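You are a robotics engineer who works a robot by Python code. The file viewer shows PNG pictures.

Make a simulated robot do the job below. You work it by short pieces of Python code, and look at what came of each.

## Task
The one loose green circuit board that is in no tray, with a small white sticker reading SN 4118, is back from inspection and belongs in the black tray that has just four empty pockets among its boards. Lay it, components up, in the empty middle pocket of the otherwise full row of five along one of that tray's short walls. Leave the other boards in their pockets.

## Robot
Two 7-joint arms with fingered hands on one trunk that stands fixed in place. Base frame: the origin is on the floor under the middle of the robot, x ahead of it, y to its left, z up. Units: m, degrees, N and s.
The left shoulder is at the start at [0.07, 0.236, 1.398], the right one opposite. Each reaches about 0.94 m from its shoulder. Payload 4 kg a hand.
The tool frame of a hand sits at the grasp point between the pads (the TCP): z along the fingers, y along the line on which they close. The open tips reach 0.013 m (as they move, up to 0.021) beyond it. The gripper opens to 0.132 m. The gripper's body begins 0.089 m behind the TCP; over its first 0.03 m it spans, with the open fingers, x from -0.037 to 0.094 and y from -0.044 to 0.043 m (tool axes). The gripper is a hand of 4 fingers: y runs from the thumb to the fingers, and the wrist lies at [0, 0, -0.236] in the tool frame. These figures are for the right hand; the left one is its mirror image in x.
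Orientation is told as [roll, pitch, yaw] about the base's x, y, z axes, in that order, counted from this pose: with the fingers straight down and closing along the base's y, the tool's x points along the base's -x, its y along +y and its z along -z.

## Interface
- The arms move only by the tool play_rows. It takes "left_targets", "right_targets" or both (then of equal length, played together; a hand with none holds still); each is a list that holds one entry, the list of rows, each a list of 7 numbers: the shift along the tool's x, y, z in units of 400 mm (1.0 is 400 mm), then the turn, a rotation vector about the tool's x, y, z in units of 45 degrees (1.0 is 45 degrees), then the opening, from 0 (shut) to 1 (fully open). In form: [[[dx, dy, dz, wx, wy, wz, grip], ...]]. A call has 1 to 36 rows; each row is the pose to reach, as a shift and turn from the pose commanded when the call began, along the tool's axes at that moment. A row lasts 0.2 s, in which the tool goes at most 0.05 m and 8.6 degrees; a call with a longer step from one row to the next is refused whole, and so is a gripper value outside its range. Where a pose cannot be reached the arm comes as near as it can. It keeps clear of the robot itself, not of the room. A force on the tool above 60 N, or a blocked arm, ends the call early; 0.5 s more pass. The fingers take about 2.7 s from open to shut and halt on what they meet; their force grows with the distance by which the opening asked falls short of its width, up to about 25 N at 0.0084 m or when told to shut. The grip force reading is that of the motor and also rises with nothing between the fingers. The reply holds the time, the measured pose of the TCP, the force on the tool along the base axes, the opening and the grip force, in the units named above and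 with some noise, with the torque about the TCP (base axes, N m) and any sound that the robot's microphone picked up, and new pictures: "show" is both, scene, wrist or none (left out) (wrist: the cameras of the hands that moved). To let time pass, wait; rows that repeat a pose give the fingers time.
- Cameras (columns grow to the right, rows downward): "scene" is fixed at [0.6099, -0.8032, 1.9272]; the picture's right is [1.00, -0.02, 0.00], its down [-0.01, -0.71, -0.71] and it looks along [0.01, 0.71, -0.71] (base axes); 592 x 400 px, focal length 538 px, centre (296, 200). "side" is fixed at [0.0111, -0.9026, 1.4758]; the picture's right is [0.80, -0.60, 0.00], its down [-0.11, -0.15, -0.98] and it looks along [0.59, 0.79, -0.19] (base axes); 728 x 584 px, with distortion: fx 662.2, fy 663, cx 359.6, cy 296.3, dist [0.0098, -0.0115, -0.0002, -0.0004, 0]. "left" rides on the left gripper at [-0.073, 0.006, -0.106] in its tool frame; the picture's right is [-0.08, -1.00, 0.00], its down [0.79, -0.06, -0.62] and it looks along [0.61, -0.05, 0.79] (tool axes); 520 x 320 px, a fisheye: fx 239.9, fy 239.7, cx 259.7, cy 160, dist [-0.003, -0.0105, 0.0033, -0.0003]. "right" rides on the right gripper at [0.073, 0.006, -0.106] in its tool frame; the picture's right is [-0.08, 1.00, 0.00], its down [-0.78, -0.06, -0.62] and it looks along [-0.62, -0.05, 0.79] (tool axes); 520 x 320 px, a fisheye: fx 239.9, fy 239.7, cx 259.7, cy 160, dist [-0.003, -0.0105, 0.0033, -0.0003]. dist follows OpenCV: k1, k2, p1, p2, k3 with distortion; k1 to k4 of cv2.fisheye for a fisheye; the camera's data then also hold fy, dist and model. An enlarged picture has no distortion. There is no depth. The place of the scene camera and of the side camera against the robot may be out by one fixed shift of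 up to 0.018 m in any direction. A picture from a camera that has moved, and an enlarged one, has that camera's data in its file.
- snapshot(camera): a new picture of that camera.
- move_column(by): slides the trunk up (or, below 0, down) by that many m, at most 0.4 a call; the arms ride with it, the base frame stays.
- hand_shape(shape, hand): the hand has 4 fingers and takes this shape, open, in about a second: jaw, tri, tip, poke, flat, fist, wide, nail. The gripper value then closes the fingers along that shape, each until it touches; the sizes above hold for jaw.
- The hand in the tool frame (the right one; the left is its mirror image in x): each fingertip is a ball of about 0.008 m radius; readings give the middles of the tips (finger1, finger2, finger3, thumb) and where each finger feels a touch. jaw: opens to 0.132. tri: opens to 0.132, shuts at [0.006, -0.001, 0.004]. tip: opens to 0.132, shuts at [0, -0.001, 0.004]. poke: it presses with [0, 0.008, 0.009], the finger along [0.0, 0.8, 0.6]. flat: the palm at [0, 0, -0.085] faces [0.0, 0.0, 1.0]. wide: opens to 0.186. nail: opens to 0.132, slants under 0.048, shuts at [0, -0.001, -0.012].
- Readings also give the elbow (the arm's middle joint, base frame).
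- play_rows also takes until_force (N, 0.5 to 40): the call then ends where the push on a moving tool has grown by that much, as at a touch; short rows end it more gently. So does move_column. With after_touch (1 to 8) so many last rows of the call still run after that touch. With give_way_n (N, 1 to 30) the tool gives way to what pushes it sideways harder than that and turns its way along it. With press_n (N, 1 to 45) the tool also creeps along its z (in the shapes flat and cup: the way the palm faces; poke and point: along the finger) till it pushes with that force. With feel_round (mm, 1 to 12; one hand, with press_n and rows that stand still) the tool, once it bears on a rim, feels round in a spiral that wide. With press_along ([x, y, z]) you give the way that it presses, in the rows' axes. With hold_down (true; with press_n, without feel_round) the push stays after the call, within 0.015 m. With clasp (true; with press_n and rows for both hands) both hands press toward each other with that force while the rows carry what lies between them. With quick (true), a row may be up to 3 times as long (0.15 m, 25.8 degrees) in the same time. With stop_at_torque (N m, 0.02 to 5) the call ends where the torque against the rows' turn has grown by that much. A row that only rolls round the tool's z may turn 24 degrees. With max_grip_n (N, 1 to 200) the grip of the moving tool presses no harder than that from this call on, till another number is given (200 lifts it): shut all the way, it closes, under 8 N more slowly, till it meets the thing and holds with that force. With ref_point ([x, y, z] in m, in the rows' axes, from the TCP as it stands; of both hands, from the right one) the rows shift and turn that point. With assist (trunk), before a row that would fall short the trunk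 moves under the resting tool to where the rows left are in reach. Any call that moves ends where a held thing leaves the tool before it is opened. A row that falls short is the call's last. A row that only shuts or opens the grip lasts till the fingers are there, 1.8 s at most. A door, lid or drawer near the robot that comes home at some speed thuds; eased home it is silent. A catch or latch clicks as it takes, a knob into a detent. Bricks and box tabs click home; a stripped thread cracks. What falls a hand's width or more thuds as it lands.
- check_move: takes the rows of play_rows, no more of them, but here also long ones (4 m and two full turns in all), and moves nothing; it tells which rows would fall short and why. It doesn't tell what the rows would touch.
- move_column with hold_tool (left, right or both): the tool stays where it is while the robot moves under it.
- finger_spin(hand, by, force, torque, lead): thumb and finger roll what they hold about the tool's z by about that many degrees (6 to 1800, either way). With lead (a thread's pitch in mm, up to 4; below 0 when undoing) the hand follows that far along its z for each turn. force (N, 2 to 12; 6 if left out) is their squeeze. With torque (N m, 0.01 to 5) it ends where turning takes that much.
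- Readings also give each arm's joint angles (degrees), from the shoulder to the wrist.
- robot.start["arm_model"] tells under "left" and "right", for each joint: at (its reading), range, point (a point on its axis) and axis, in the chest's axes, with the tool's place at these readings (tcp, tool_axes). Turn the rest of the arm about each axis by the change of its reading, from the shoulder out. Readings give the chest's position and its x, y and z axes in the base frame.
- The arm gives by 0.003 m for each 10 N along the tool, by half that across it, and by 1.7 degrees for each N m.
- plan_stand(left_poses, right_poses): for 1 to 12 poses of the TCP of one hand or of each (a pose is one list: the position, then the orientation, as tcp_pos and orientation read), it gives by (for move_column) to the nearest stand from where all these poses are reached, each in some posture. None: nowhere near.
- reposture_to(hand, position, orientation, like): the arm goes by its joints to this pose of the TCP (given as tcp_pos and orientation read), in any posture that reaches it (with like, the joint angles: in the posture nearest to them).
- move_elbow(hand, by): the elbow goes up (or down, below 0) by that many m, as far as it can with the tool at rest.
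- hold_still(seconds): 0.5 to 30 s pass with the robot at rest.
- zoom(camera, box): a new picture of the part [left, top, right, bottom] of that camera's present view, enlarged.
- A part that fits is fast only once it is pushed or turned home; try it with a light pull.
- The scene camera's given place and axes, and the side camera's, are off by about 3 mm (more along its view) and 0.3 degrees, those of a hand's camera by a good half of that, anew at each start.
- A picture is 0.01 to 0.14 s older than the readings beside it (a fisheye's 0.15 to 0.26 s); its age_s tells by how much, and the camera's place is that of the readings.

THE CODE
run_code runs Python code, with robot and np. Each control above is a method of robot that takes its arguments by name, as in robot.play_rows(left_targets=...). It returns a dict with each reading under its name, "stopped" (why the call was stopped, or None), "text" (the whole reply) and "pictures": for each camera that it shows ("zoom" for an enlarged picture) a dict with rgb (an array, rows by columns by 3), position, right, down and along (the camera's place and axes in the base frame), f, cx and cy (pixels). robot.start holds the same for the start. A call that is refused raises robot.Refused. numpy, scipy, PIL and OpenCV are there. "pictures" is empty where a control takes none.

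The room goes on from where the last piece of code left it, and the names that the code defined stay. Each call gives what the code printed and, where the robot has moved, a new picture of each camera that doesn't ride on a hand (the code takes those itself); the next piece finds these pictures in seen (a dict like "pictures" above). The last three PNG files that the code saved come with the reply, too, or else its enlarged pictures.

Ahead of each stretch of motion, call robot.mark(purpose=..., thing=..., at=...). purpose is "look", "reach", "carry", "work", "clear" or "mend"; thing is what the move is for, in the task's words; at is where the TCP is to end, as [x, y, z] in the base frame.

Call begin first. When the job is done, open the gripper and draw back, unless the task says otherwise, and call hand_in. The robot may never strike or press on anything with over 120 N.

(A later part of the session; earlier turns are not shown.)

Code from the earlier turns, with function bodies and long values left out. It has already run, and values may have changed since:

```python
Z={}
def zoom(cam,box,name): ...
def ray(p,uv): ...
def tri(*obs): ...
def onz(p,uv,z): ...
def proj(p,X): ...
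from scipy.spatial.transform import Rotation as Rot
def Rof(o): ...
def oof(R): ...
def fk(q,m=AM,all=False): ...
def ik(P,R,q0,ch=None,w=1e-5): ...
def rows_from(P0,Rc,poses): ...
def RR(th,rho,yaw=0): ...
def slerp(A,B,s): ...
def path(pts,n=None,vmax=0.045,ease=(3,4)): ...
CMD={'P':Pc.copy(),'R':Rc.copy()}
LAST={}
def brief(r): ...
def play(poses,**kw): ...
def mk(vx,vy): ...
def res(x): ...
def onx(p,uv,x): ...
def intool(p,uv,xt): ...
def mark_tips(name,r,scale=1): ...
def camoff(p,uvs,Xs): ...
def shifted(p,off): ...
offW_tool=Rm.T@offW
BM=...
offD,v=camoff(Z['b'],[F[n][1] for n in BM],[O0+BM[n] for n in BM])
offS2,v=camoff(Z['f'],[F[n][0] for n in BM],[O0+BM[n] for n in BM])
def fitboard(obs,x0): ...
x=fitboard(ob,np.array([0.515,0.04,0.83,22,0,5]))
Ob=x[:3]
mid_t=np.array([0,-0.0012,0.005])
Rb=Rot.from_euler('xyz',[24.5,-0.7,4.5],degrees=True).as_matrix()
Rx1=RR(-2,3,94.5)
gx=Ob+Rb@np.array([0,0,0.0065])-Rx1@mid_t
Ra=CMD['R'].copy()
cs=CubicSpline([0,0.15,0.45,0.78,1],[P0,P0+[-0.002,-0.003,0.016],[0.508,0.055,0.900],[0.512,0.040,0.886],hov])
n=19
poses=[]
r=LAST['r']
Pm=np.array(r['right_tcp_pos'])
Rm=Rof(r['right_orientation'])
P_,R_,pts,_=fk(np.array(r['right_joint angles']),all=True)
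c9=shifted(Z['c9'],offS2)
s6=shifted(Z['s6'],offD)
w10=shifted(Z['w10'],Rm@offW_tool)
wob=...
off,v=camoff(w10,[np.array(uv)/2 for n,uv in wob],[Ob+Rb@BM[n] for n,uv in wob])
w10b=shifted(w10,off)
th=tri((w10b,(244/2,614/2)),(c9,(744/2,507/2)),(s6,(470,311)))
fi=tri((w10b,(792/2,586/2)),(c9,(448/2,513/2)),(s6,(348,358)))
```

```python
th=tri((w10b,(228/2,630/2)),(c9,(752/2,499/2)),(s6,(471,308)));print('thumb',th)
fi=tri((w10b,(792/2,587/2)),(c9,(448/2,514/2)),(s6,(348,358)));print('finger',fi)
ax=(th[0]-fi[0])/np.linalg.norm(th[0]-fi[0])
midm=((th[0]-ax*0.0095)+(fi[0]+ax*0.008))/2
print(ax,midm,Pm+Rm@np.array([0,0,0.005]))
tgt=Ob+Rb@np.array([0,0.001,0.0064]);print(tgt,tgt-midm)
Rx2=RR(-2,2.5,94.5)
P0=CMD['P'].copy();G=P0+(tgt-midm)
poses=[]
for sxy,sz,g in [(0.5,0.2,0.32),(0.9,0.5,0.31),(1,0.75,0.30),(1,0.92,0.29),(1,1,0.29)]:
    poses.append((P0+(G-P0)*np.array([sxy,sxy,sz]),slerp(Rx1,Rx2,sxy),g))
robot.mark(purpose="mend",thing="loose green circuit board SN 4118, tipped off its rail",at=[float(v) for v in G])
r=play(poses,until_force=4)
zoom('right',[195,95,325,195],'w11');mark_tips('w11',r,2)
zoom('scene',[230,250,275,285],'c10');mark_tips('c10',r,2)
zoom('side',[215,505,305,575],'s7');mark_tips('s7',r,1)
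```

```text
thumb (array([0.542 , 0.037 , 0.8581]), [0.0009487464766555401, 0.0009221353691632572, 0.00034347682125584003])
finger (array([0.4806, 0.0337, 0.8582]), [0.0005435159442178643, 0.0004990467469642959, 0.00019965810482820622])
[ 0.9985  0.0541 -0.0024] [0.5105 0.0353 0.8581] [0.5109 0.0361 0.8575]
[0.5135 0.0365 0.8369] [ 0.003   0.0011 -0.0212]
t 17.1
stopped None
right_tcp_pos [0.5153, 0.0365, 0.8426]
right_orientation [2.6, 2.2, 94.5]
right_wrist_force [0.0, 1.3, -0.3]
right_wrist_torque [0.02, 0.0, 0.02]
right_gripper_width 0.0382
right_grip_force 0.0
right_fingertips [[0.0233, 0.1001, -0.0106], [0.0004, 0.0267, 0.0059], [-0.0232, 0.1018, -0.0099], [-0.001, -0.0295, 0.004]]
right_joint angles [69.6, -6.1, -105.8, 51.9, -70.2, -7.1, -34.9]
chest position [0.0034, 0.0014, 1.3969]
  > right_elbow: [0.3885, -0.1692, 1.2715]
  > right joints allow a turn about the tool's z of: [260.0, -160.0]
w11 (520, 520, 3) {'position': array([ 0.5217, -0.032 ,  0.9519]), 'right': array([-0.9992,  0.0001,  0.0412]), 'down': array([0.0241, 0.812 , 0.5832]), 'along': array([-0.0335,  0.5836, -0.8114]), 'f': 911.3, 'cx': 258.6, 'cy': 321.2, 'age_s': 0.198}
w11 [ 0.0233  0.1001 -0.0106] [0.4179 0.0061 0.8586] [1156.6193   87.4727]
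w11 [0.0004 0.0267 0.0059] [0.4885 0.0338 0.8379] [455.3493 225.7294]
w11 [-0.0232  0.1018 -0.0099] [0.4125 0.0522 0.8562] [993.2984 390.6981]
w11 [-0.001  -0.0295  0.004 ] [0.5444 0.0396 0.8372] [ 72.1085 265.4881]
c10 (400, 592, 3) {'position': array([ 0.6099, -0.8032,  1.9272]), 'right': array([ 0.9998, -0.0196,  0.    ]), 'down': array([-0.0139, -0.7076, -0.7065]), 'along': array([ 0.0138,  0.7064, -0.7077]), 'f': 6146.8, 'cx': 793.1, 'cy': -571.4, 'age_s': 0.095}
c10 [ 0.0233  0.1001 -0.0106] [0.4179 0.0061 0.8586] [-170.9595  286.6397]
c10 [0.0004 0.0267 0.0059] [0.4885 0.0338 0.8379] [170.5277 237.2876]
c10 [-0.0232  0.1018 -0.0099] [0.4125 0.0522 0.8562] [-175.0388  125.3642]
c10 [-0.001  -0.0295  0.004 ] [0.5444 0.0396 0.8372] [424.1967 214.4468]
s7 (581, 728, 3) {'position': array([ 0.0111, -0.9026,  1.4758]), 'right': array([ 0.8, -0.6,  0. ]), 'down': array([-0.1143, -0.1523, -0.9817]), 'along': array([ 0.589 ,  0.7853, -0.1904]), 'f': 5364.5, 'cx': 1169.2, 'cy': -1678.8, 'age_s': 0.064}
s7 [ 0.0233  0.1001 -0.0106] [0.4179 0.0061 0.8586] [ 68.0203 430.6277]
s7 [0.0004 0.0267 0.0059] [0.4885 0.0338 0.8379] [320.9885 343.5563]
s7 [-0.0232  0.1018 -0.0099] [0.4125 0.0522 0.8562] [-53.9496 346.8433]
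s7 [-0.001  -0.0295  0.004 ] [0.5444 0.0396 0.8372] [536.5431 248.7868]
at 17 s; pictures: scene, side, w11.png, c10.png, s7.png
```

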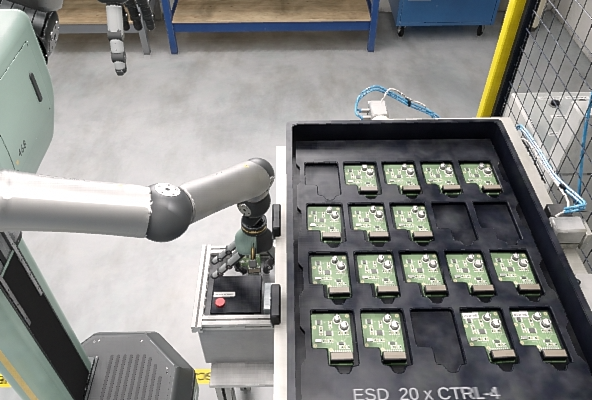

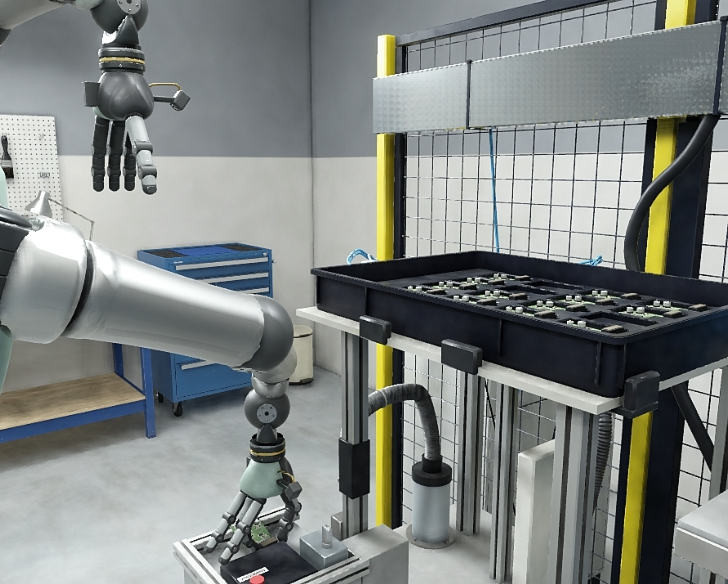

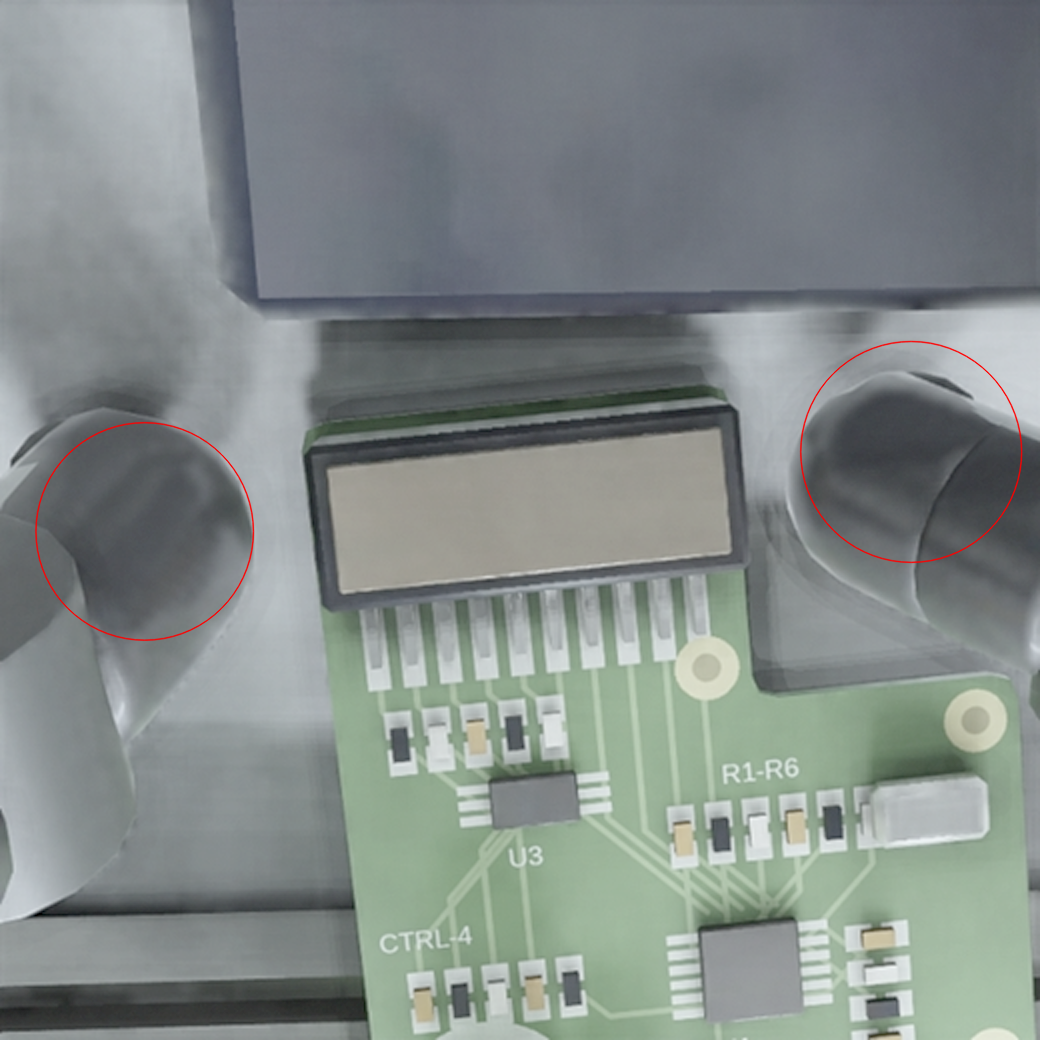

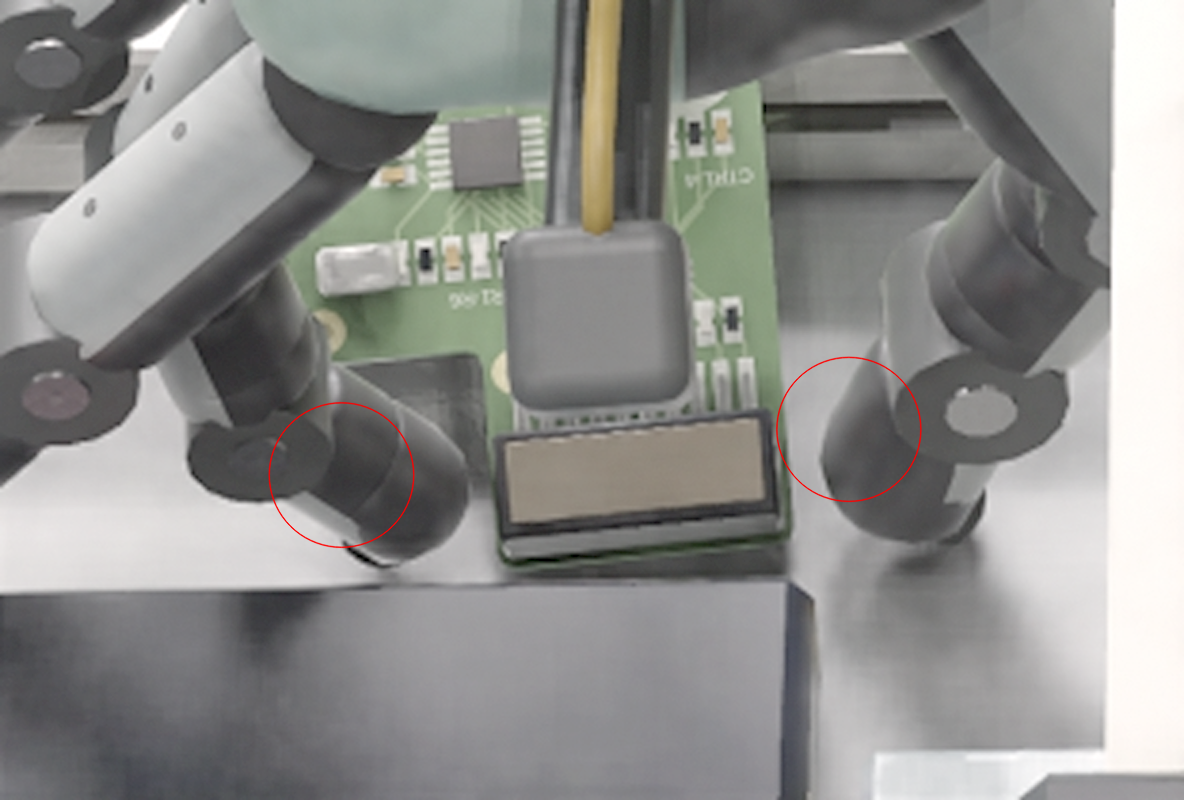

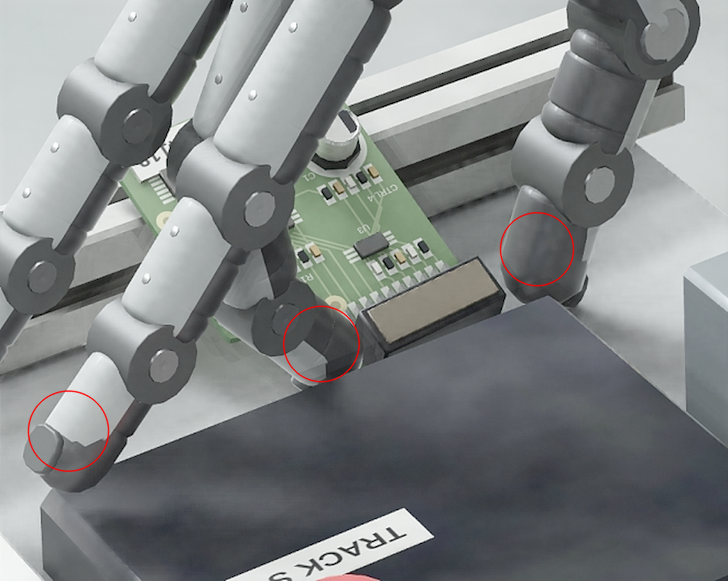

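```python
r=LAST['r'];Pm=np.array(r['right_tcp_pos']);Rm=Rof(r['right_orientation'])
c10=shifted(Z['c10'],offS2);s7=shifted(Z['s7'],offD);w11=Z['w11']
wob=[('hBL',(975,720)),('hC',(706,667)),('conTL',(732,553)),('conTR',(340,594)),('conBR',(327,466)),('conBL',(721,428))]
off,v=camoff(w11,[np.array(uv)/2 for n,uv in wob],[Ob+Rb@BM[n] for n,uv in wob]);print(off,v.std(0))
w11=shifted(w11,off)
th=tri((w11,(124/2,534/2)),(c10,(905/2,459/2)),(s7,(545,261)));print('thumb',th,Rb.T@(th[0]-Ob))
fi=tri((w11,(895/2,480/2)),(c10,(399/2,492/2)),(s7,(326,349)));print('finger',fi,Rb.T@(fi[0]-Ob))
for n,a,b,c in [('conTL',(732,553),(503,444),(366,312)),('conTR',(340,594),(757,419),(474,261)),('conBR',(327,466),(765,500),(494,291)),('conBL',(721,428),(509,525),(387,342))]:
    X,e=tri((w11,np.array(a)/2),(c10,np.array(b)/2),(s7,c));print(n,Rb.T@(X-Ob),np.round(e,4))
```

```text
[-0.0027 -0.002  -0.001 ] [0.0003 0.0001 0.0003]
thumb (array([0.543 , 0.0361, 0.839 ]), [0.0002961123454503923, 0.0001878554028853458, 0.00013105565758011144]) [ 0.0294 -0.0007  0.009 ]
finger (array([0.4875, 0.032 , 0.8403]), [0.00014809948205093365, 0.00024160576314344697, 0.00016059675343688335]) [-0.0263  0.0004  0.0108]
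conTL [-0.0143  0.0044  0.0116] [0.0002 0.0003 0.0001]
conTR [0.0137 0.0047 0.0119] [0.0002 0.0001 0.0001]
conBR [ 0.0136 -0.0043  0.0119] [0.0002 0.0003 0.0005]
conBL [-0.0142 -0.0045  0.0117] [0.0003 0.0004 0.0002]
at 17 s; pictures: none, as the robot has not moved
```

```python
P0=CMD['P'].copy();d=np.array([-0.0006,0.0012,-0.0035])
poses=[(P0+d*s,Rx2,0.29) for s in (0.3,0.55,0.8,1.0)]
r=play(poses,until_force=2)
zoom('right',[195,95,325,195],'w11');mark_tips('w11',r,2)
zoom('scene',[230,250,275,285],'c10');mark_tips('c10',r,2)
zoom('side',[215,505,305,575],'s7');mark_tips('s7',r,1)
```

```text
t 18.4
stopped stopped in row 4 (right hand): the force on the tool changed by as much as was asked; the commanded pose now lies on the row's line, as far along as the tool got
right_tcp_pos [0.5158, 0.0369, 0.8414]
right_orientation [2.6, 2.2, 94.5]
right_wrist_force [-0.2, 0.4, 0.8]
right_wrist_torque [-0.03, 0.03, -0.04]
right_gripper_width 0.0383
right_grip_force 0.0
right_fingertips [[0.0233, 0.1001, -0.0106], [0.0004, 0.0267, 0.0059], [-0.0232, 0.1018, -0.0099], [-0.001, -0.0295, 0.004]]
right_joint angles [69.5, -6.3, -105.9, 51.5, -70.1, -7.1, -35.0]
chest position [0.0035, 0.0013, 1.3969]
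  > right_elbow: [0.3851, -0.1705, 1.2721]
  > right joints allow a turn about the tool's z of: [260.0, -160.0]
  > stopped in row 4 (right hand): the force on the tool changed by as much as was asked; the commanded pose now lies on the row's line, as far along as the tool got
w11 (520, 520, 3) {'position': array([ 0.5207, -0.0311,  0.9499]), 'right': array([-0.9991,  0.0022,  0.0423]), 'down': array([0.0265, 0.8129, 0.5819]), 'along': array([-0.033 ,  0.5825, -0.8122]), 'f': 911.3, 'cx': 258.6, 'cy': 321.2, 'age_s': 0.199}
w11 [ 0.0233  0.1001 -0.0106] [0.4184 0.0065 0.8574] [1152.0431   85.1684]
w11 [0.0004 0.0267 0.0059] [0.489  0.0342 0.8367] [446.7024 226.5847]
w11 [-0.0232  0.1018 -0.0099] [0.413  0.0526 0.855 ] [989.4272 391.5283]
w11 [-0.001  -0.0295  0.004 ] [0.5449 0.04   0.836 ] [ 60.8989 267.5958]
c10 (400, 592, 3) {'position': array([ 0.6099, -0.8032,  1.9272]), 'right': array([ 0.9998, -0.0196,  0.    ]), 'down': array([-0.0139, -0.7076, -0.7065]), 'along': array([ 0.0138,  0.7064, -0.7077]), 'f': 6146.8, 'cx': 793.1, 'cy': -571.4, 'age_s': 0.063}
c10 [ 0.0233  0.1001 -0.0106] [0.4184 0.0065 0.8574] [-167.8515  288.4881]
c10 [0.0004 0.0267 0.0059] [0.489  0.0342 0.8367] [173.2697 239.1295]
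c10 [-0.0232  0.1018 -0.0099] [0.413  0.0526 0.855 ] [-172.0056  127.301 ]
c10 [-0.001  -0.0295  0.004 ] [0.5449 0.04   0.836 ] [426.7166 216.3005]
s7 (581, 728, 3) {'position': array([ 0.0111, -0.9026,  1.4758]), 'right': array([ 0.8, -0.6,  0. ]), 'down': array([-0.1143, -0.1523, -0.9817]), 'along': array([ 0.589 ,  0.7853, -0.1904]), 'f': 5364.5, 'cx': 1169.2, 'cy': -1678.8, 'age_s': 0.098}
s7 [ 0.0233  0.1001 -0.0106] [0.4184 0.0065 0.8574] [ 69.6816 434.2865]
s7 [0.0004 0.0267 0.0059] [0.489  0.0342 0.8367] [322.3656 347.0628]
s7 [-0.0232  0.1018 -0.0099] [0.413  0.0526 0.855 ] [-52.2463 350.4545]
s7 [-0.001  -0.0295  0.004 ] [0.5449 0.04   0.836 ] [537.7229 252.2486]
at 18 s; pictures: scene, side, w11.png, c10.png, s7.png
```

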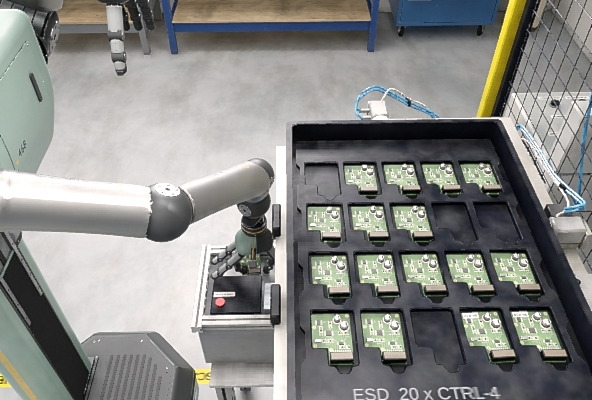

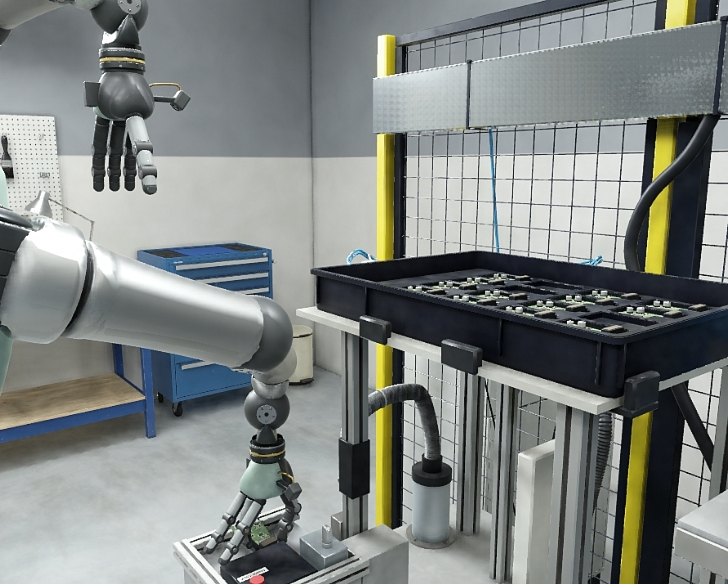

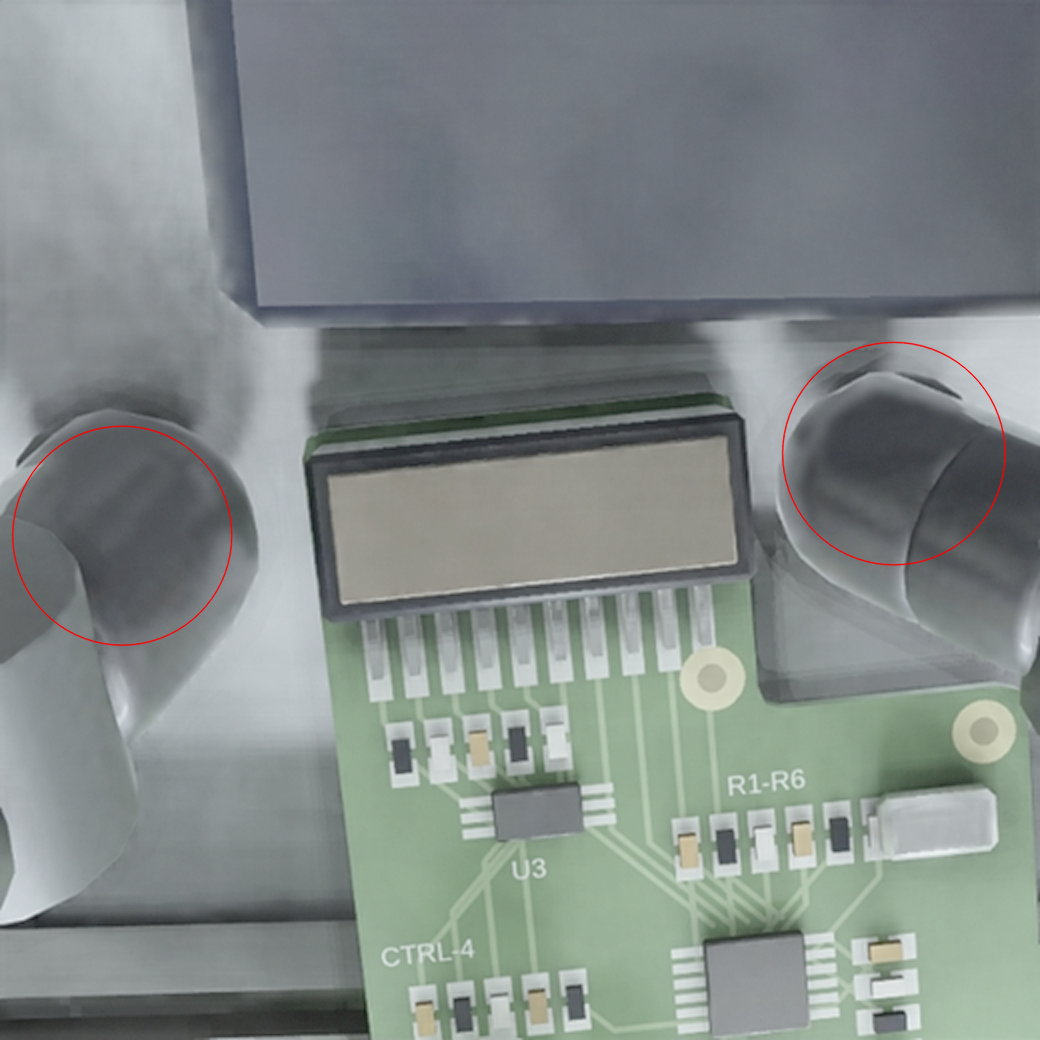

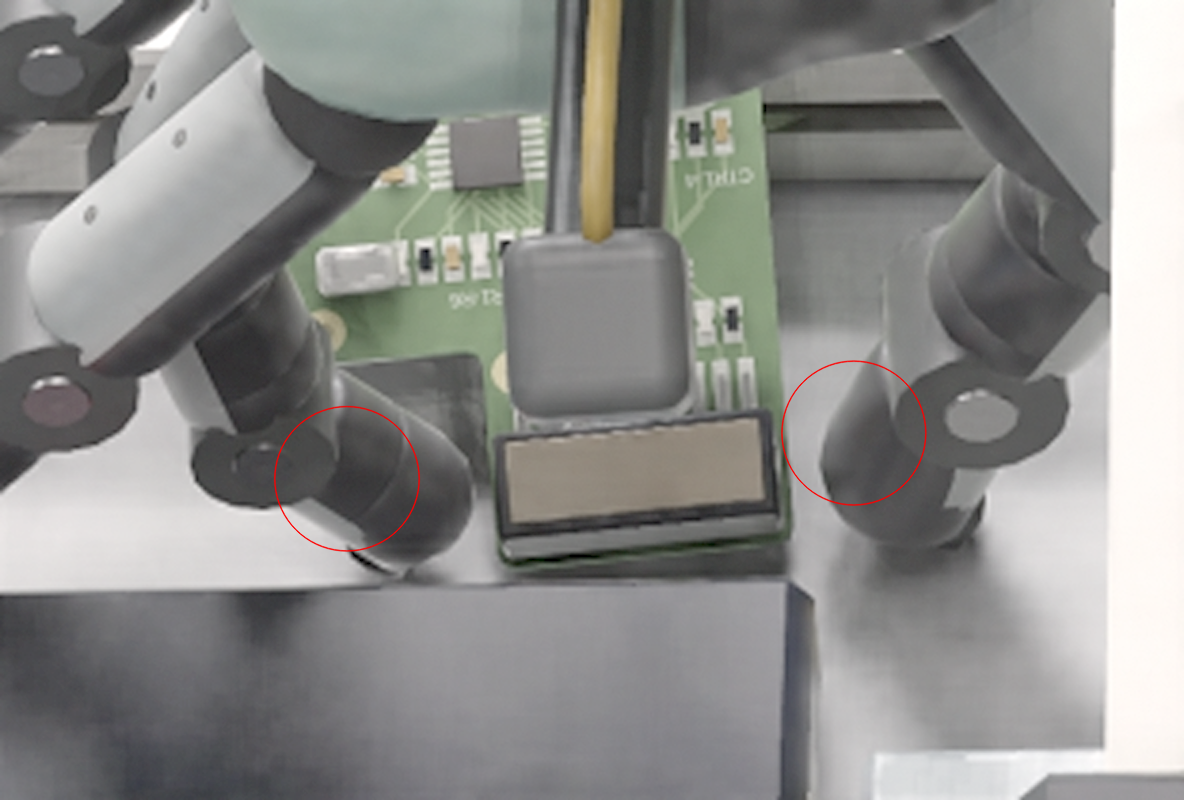

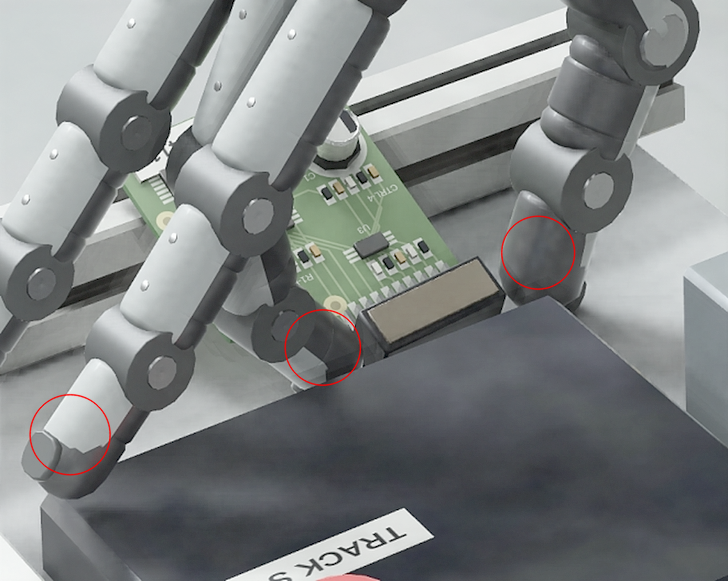

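```python
CMD['R']=Rx2
G=CMD['P']+np.array([-0.0007,0,0.0])
r=play([(G,Rx2,0.26),(G,Rx2,0.0),(G,Rx2,0.0),(G,Rx2,0.0)],max_grip_n=5)
zoom('right',[195,95,325,195],'w12');mark_tips('w12',r,2)
zoom('side',[215,505,305,575],'s8');mark_tips('s8',r,1)
```

```text
t 20.3
stopped None
right_tcp_pos [0.5132, 0.0368, 0.841]
right_orientation [2.8, 2.3, 94.5]
right_wrist_force [0.5, 0.5, 2.0]
right_wrist_torque [-0.05, 0.13, -0.03]
right_gripper_width 0.0293
right_grip_force 5.2
right_fingertips [[0.0232, 0.0943, -0.0046], [0.0007, 0.0212, 0.0046], [-0.0231, 0.0883, -0.0007], [0.0002, -0.0232, 0.0027]]
right_joint angles [69.5, -6.2, -105.8, 51.7, -70.3, -7.0, -34.9]
chest position [0.0033, 0.0013, 1.3969]
  > right_mean force: [-0.48, -0.15, 0.86]
  > right_touch: [[0.0237, 0.0928, 0.0018], [-0.0003, 0.0155, 0.0043], -, [0.0001, -0.0174, 0.0041]]
  > right_elbow: [0.3851, -0.1705, 1.2721]
  > right joints allow a turn about the tool's z of: [260.0, -160.0]
w12 (520, 520, 3) {'position': array([ 0.5195, -0.0318,  0.9499]), 'right': array([-0.9989,  0.0013,  0.047 ]), 'down': array([0.0285, 0.8119, 0.5832]), 'along': array([-0.0374,  0.5839, -0.811 ]), 'f': 911.3, 'cx': 258.6, 'cy': 321.2, 'age_s': 0.2}
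w12 [ 0.0232  0.0943 -0.0046] [0.4213 0.0067 0.8511] [1060.3905   71.1226]
w12 [0.0007 0.0212 0.0046] [0.4919 0.0343 0.8375] [414.2433 232.6989]
w12 [-0.0231  0.0883 -0.0007] [0.4235 0.0531 0.8451] [859.4154 354.5651]
w12 [ 0.0002 -0.0232  0.0027] [0.5362 0.0383 0.8372] [107.1584 263.1852]
s8 (581, 728, 3) {'position': array([ 0.0111, -0.9026,  1.4758]), 'right': array([ 0.8, -0.6,  0. ]), 'down': array([-0.1143, -0.1523, -0.9817]), 'along': array([ 0.589 ,  0.7853, -0.1904]), 'f': 5364.5, 'cx': 1169.2, 'cy': -1678.8, 'age_s': 0.066}
s8 [ 0.0232  0.0943 -0.0046] [0.4213 0.0067 0.8511] [ 83.9469 457.138 ]
s8 [0.0007 0.0212 0.0046] [0.4919 0.0343 0.8375] [334.4657 339.0962]
s8 [-0.0231  0.0883 -0.0007] [0.4235 0.0531 0.8451] [ -3.9601 375.9097]
s8 [ 0.0002 -0.0232  0.0027] [0.5362 0.0383 0.8372] [506.8037 263.9723]
at 20 s; pictures: scene, side, w12.png, s8.png
```

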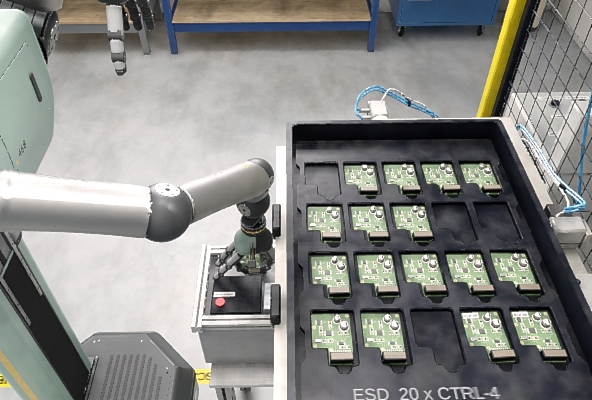

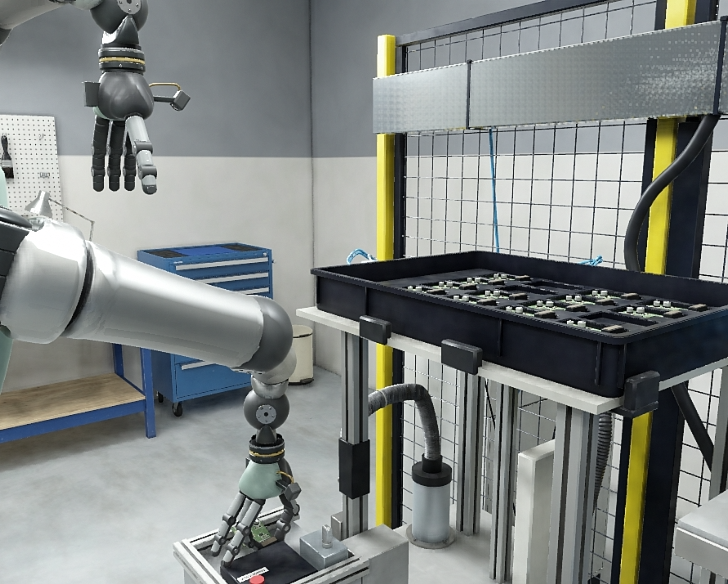

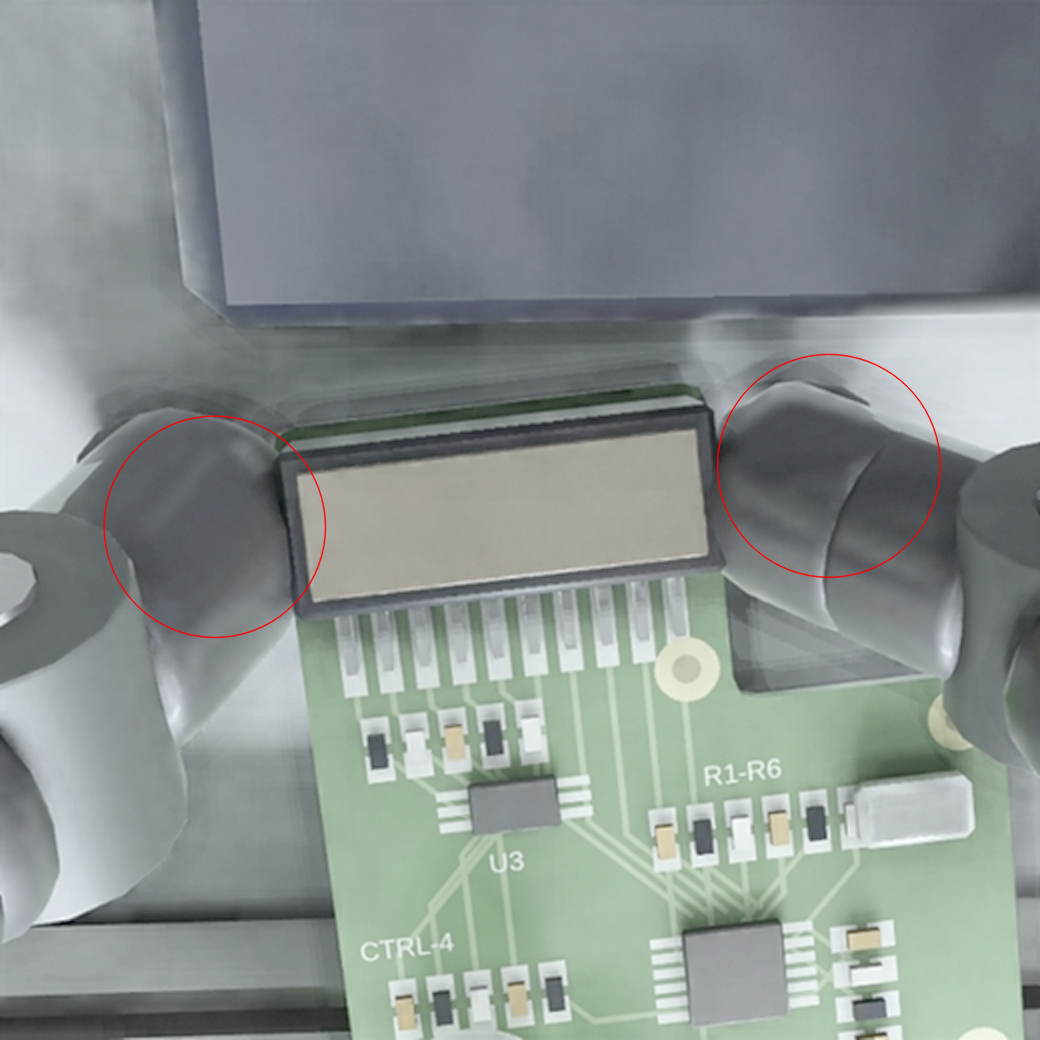

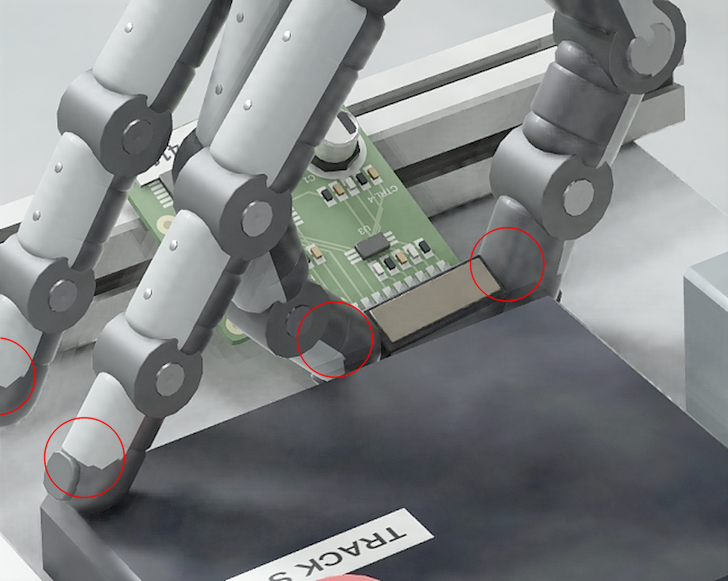

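```python
Ph=CMD['P'].copy();Rh=CMD['R'].copy()
Rb=Rot.from_euler('xyz',[24.5,-0.7,4.8],degrees=True).as_matrix()
R_bh=Rb.T@Rh;P_bh=Rb.T@(Ph-Ob)
def hand_for(O,Rbb): return np.array(O)+Rbb@P_bh,Rbb@R_bh
O1=np.array([0.505,0.030,0.8625]);Rb1=Rot.from_euler('xyz',[1,0,1.5],degrees=True).as_matrix()
poses=[];q=np.array(LAST['r']['right_joint angles']);ch=np.array(LAST['r']['chest position'])
for s,u in [(0.08,0.04),(0.22,0.16),(0.4,0.34),(0.58,0.53),(0.75,0.72),(0.89,0.88),(0.97,0.97),(1,1)]:
    O=Ob+(O1-Ob)*np.array([s,s*s,s]);Rr=slerp(Rb,Rb1,u)
    P,Rq=hand_for(O,Rr);poses.append((P,Rq,0.0))
    q,e=ik(P,Rq,q,ch);pts=fk(q,all=True)[2]+ch
    seg=[pts[3]+(pts[4]-pts[3])*t for t in np.linspace(0,1,30)]
    dist=min(np.linalg.norm(p-np.clip(p,[0.577,-0.56,1.22],[1.05,0.04,1.31])) for p in seg)
    yb=(0.084-O[1])/Rr[1,1]
    print(P,'j5',pts[4].round(3),round(dist,3),'underside over rail edge',round((O+Rr@np.array([-0.037,yb,-0.0016]))[2]-0.852,4))
t=robot.check_move(right_targets=[rows_from(CMD['P'],CMD['R'],poses)])['text'];print(t)
if 'every row' in t:
    robot.mark(purpose="mend",thing="loose green circuit board SN 4118, to lay it flat for a new grip",at=[0.498,-0.034,0.858])
    r=play(poses)
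    zoom('right',[170,80,350,230],'w13');zoom('side',[195,485,315,575],'s9');zoom('scene',[215,220,290,290],'c11')
```

```text
[0.5144 0.037  0.844 ] j5 [0.535 0.049 1.157] 0.075 underside over rail edge -0.0006
[0.5132 0.0372 0.8485] j5 [0.534 0.065 1.161] 0.075 underside over rail edge 0.0014
[0.5117 0.0371 0.8542] j5 [0.531 0.088 1.164] 0.08 underside over rail edge 0.0037
[0.5101 0.0364 0.8599] j5 [0.528 0.112 1.165] 0.093 underside over rail edge 0.0058
[0.5087 0.0354 0.8652] j5 [0.53  0.121 1.166] 0.098 underside over rail edge 0.0076
[0.5075 0.0342 0.8695] j5 [0.517 0.132 1.168] 0.11 underside over rail edge 0.0089
[0.5068 0.0334 0.872 ] j5 [0.51  0.136 1.169] 0.115 underside over rail edge 0.0095
[0.5066 0.033  0.8729] j5 [0.508 0.137 1.169] 0.116 underside over rail edge 0.0098
right hand would fall short: row 5, 6, 7, 8 (row 5: the arm would meet the robot's body; short by 0.004 m and 3.0 degrees; no clear posture reaches the last pose from here; it does with the tool turned by [15.0, 0.0, -1.0] degrees about the base axes; with assist the robot looks for a place from which the rows are in reach)
right fingertips at the last pose, as now bent (base frame): [[0.413, 0.015, 0.892], [0.485, 0.031, 0.869], [0.418, 0.054, 0.868], [0.53, 0.032, 0.869]]
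at 20 s; pictures: scene, side
```

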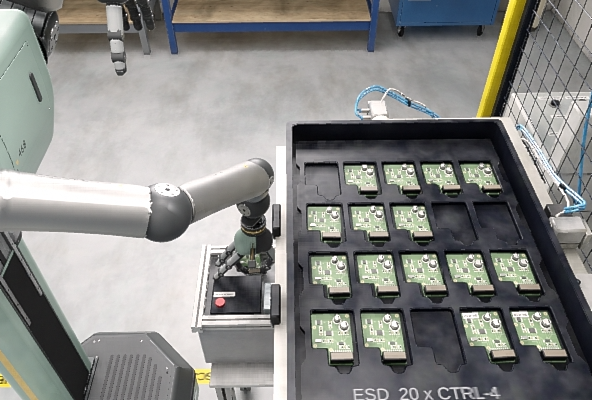

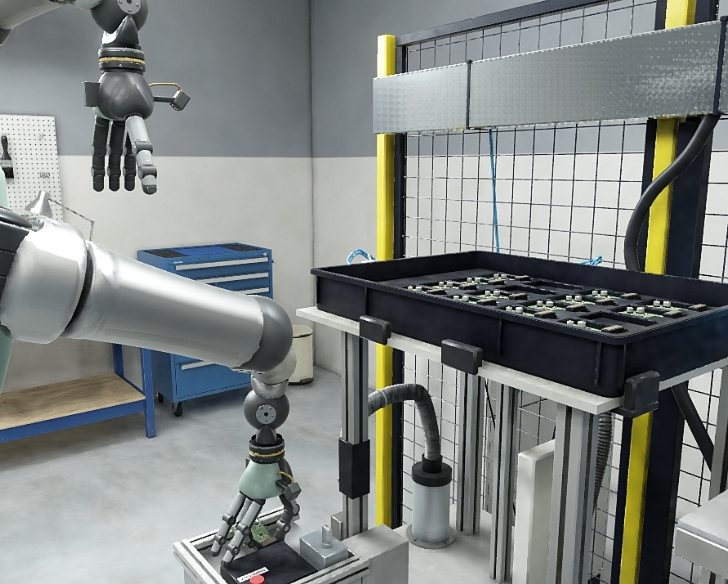

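```python
def bposes(Oa,Ra_,Oc,Rc_,prof):
    out=[]
    for sx,sz,u in prof:
        O=np.array(Oa)+(np.array(Oc)-np.array(Oa))*np.array([sx,sx,sz]);P,Rq=hand_for(O,slerp(Ra_,Rc_,u));out.append((P,Rq,0.0))
    return out
O1=np.array([0.505,0.024,0.861]);Rb1=Rot.from_euler('xyz',[14,-0.3,3],degrees=True).as_matrix()
O2=np.array([0.498,-0.034,0.8515]);Rb2=Rot.from_euler('xyz',[0,0,0],degrees=True).as_matrix()
pa=bposes(Ob,Rb,O1,Rb1,[(0,0.12,0.04),(0.03,0.32,0.18),(0.15,0.56,0.42),(0.42,0.78,0.68),(0.78,0.93,0.9),(1,1,1)])
pb=bposes(O1,Rb1,O2,Rb2,[(0.1,-0.05,0.1),(0.3,0,0.3),(0.55,0.1,0.55),(0.78,0.3,0.78),(0.93,0.65,0.93),(1,1,1)])
t=robot.check_move(right_targets=[rows_from(CMD['P'],CMD['R'],pa+pb)])['text'];print(t)
q=np.array(LAST['r']['right_joint angles'])
for P,Rq,g in pa+pb:
    q,e=ik(P,Rq,q,ch);pts=fk(q,all=True)[2]+ch
    seg=[pts[3]+(pts[4]-pts[3])*t for t in np.linspace(0,1,30)]
    print(P,q.round(0),pts[4].round(3),round(min(np.linalg.norm(p-np.clip(p,[0.577,-0.56,1.22],[1.05,0.04,1.31])) for p in seg),3))
if 'every row' in t:
    robot.mark(purpose="mend",thing="loose green circuit board SN 4118, to lay it flat for a new grip",at=[0.498,-0.034,0.858])
    r=play(pa)
    zoom('right',[170,80,350,230],'w13');zoom('side',[195,485,315,575],'s9');zoom('scene',[215,220,290,290],'c11')
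```

```text
every row is in reach
right fingertips at the last pose, as now bent (base frame): [[0.405, -0.047, 0.881], [0.478, -0.032, 0.858], [0.411, -0.007, 0.857], [0.523, -0.033, 0.858]]
[0.5151 0.037  0.845 ] [  70.   -6. -106.   51.  -70.   -7.  -35.] [0.536 0.047 1.159] 0.074
[0.5148 0.0368 0.8511] [  70.   -7. -106.   51.  -72.   -7.  -34.] [0.536 0.054 1.164] 0.07
[0.5138 0.0356 0.8585] [  71.   -9. -107.   49.  -75.   -7.  -33.] [0.535 0.067 1.171] 0.068
[0.5115 0.0322 0.8651] [  71.  -11. -107.   48.  -77.   -7.  -31.] [0.532 0.078 1.175] 0.07
[0.5084 0.0276 0.8697] [  72.  -12. -108.   47.  -79.   -7.  -30.] [0.53  0.086 1.178] 0.074
[0.5066 0.0246 0.8718] [  72.  -13. -108.   47.  -80.   -8.  -29.] [0.528 0.089 1.179] 0.075
[0.5059 0.0191 0.8723] [  72.  -13. -108.   46.  -81.   -8.  -29.] [0.528 0.09  1.178] 0.077
[0.5045 0.008  0.8717] [  72.  -14. -110.   44.  -83.   -8.  -29.] [0.528 0.094 1.173] 0.08
[ 0.5028 -0.0059  0.8707] [  72.  -16. -114.   42.  -84.   -5.  -27.] [0.524 0.1   1.166] 0.088
[ 0.5012 -0.0186  0.8686] [  72.  -18. -120.   40.  -84.   -1.  -26.] [0.518 0.106 1.157] 0.098
[ 0.5001 -0.027   0.8652] [  72.  -20. -124.   38.  -84.    2.  -26.] [0.515 0.11  1.148] 0.106
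[ 0.4997 -0.0309  0.8618] [  71.  -21. -126.   36.  -84.    3.  -26.] [0.514 0.111 1.142] 0.111
t 22.0
stopped None
right_tcp_pos [0.5065, 0.0249, 0.8726]
right_orientation [3.1, 12.9, 92.9]
right_wrist_force [-0.4, -0.7, -1.1]
right_wrist_torque [-0.02, -0.01, 0.01]
right_gripper_width 0.0293
right_grip_force 5.0
right_fingertips [[0.0236, 0.0891, -0.0022], [0.0007, 0.0212, 0.0046], [-0.0229, 0.0859, -0.0005], [0.0002, -0.0232, 0.0027]]
right_joint angles [71.9, -12.9, -107.7, 47.2, -80.9, -8.0, -29.1]
chest position [0.0034, 0.0016, 1.3969]
  > right_touch: [-, [-0.0007, 0.0145, 0.0038], -, [0.0006, -0.0162, 0.0051]]
  > right_elbow: [0.3809, -0.1282, 1.2864]
  > right joints allow a turn about the tool's z of: [200.0, -170.0]
w13 (520, 520, 3) {'position': array([ 0.5087, -0.0232,  0.9909]), 'right': array([-0.9987,  0.0392,  0.0343]), 'down': array([0.05  , 0.9056, 0.4213]), 'along': array([-0.0147,  0.4224, -0.9063]), 'f': 632.8, 'cx': 258.8, 'cy': 275.2, 'age_s': 0.2}
s9 (581, 728, 3) {'position': array([ 0.0111, -0.9026,  1.4758]), 'right': array([ 0.8, -0.6,  0. ]), 'down': array([-0.1143, -0.1523, -0.9817]), 'along': array([ 0.589 ,  0.7853, -0.1904]), 'f': 4024.3, 'cx': 998.5, 'cy': -1126.1, 'age_s': 0.1}
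c11 (400, 592, 3) {'position': array([ 0.6099, -0.8032,  1.9272]), 'right': array([ 0.9998, -0.0196,  0.    ]), 'down': array([-0.0139, -0.7076, -0.7065]), 'along': array([ 0.0138,  0.7064, -0.7077]), 'f': 3073.4, 'cx': 544.6, 'cy': -114.3, 'age_s': 0.064}
at 22 s; pictures: scene, side, w13.png, s9.png, c11.png
```

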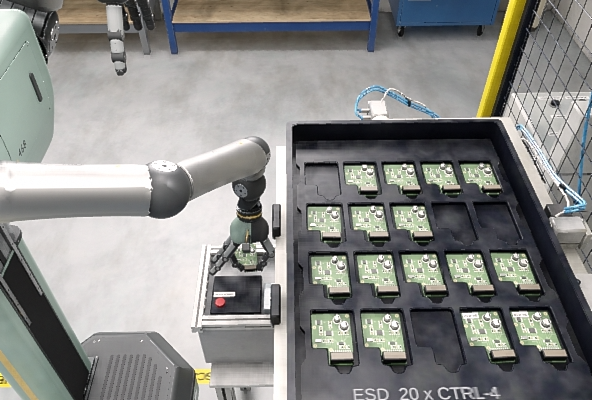

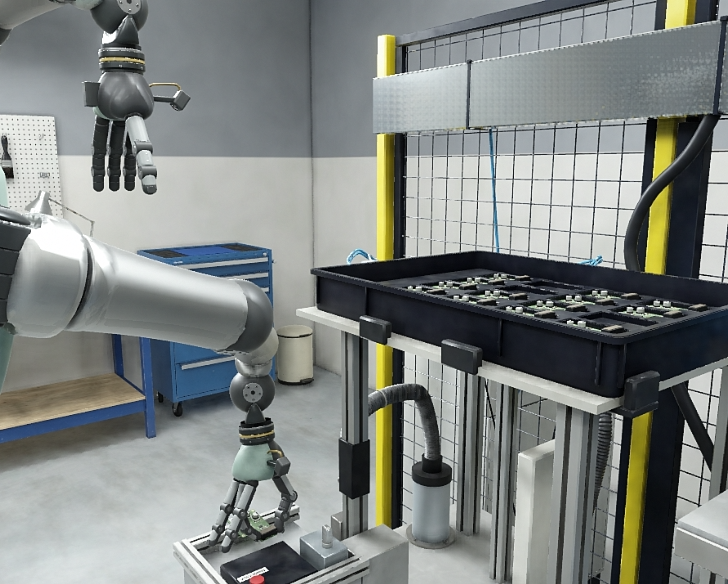

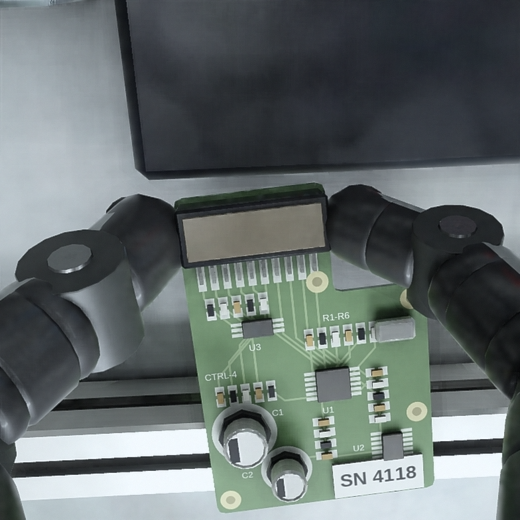

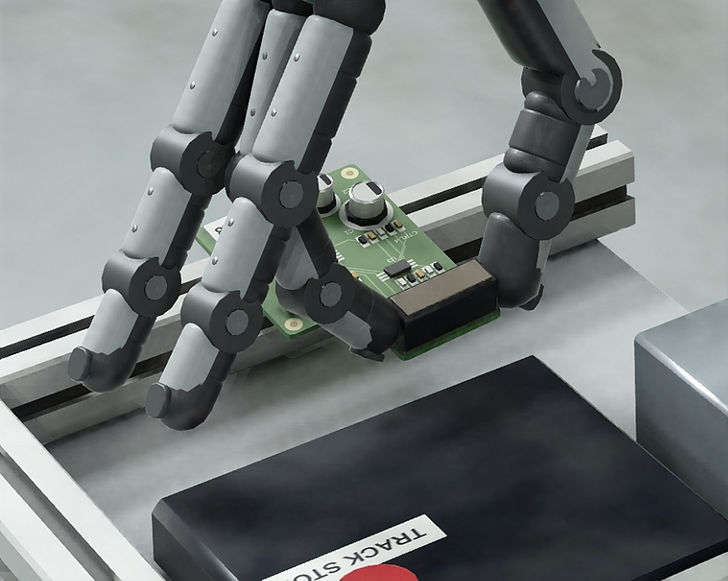

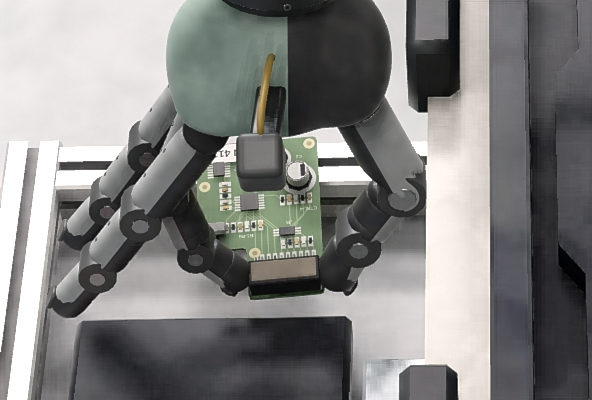

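```python
r=LAST['r'];Pm=np.array(r['right_tcp_pos']);Rm=Rof(r['right_orientation'])
w13=shifted(Z['w13'],Rm@offW_tool);s9=shifted(Z['s9'],offD);c11=shifted(Z['c11'],offS2)
fx=[(s9,'hTR',(349,173)),(s9,'hBL',(293,324)),(s9,'conTL',(395,296)),(s9,'conTR',(475,261)),(s9,'conBR',(492,278)),(s9,'conBL',(410,313)),(s9,'cap1',(367,191)),
(c11,'hTR',(309,143)),(c11,'hL',(205,187)),(c11,'hC',(254,253)),(c11,'conTL',(252,262)),(c11,'conTR',(315,258)),(c11,'conBR',(316,276)),(c11,'conBL',(253,279))]
x1=fitboard(fx,np.r_[O1,14,0,3])
wob=[('hTR',(230,500)),('hL',(417,411)),('hC',(316,281)),('conTL',(323,246)),('conTR',(187,260)),('conBR',(182,217)),('conBL',(321,203)),('cap1',(245,448)),('cap2',(288,484))]
xw=fitboard([(w13,n,uv) for n,uv in wob],np.r_[O1,14,0,3])
```

```text
pose [ 0.5061  0.0219  0.862   9.6425 -1.2805  4.0699] resid [0.3 0.6 1.2 0.4 0.4 0.6 0.8 0.2 0.7 0.4 0.5 0.7 0.7 0.9]
pose [ 0.5091  0.0239  0.8596  9.7244 -2.1657  3.4475] resid [0.2 0.2 0.2 0.4 0.2 0.3 0.2 0.5 0.4]
at 22 s; pictures: none, as the robot has not moved
```

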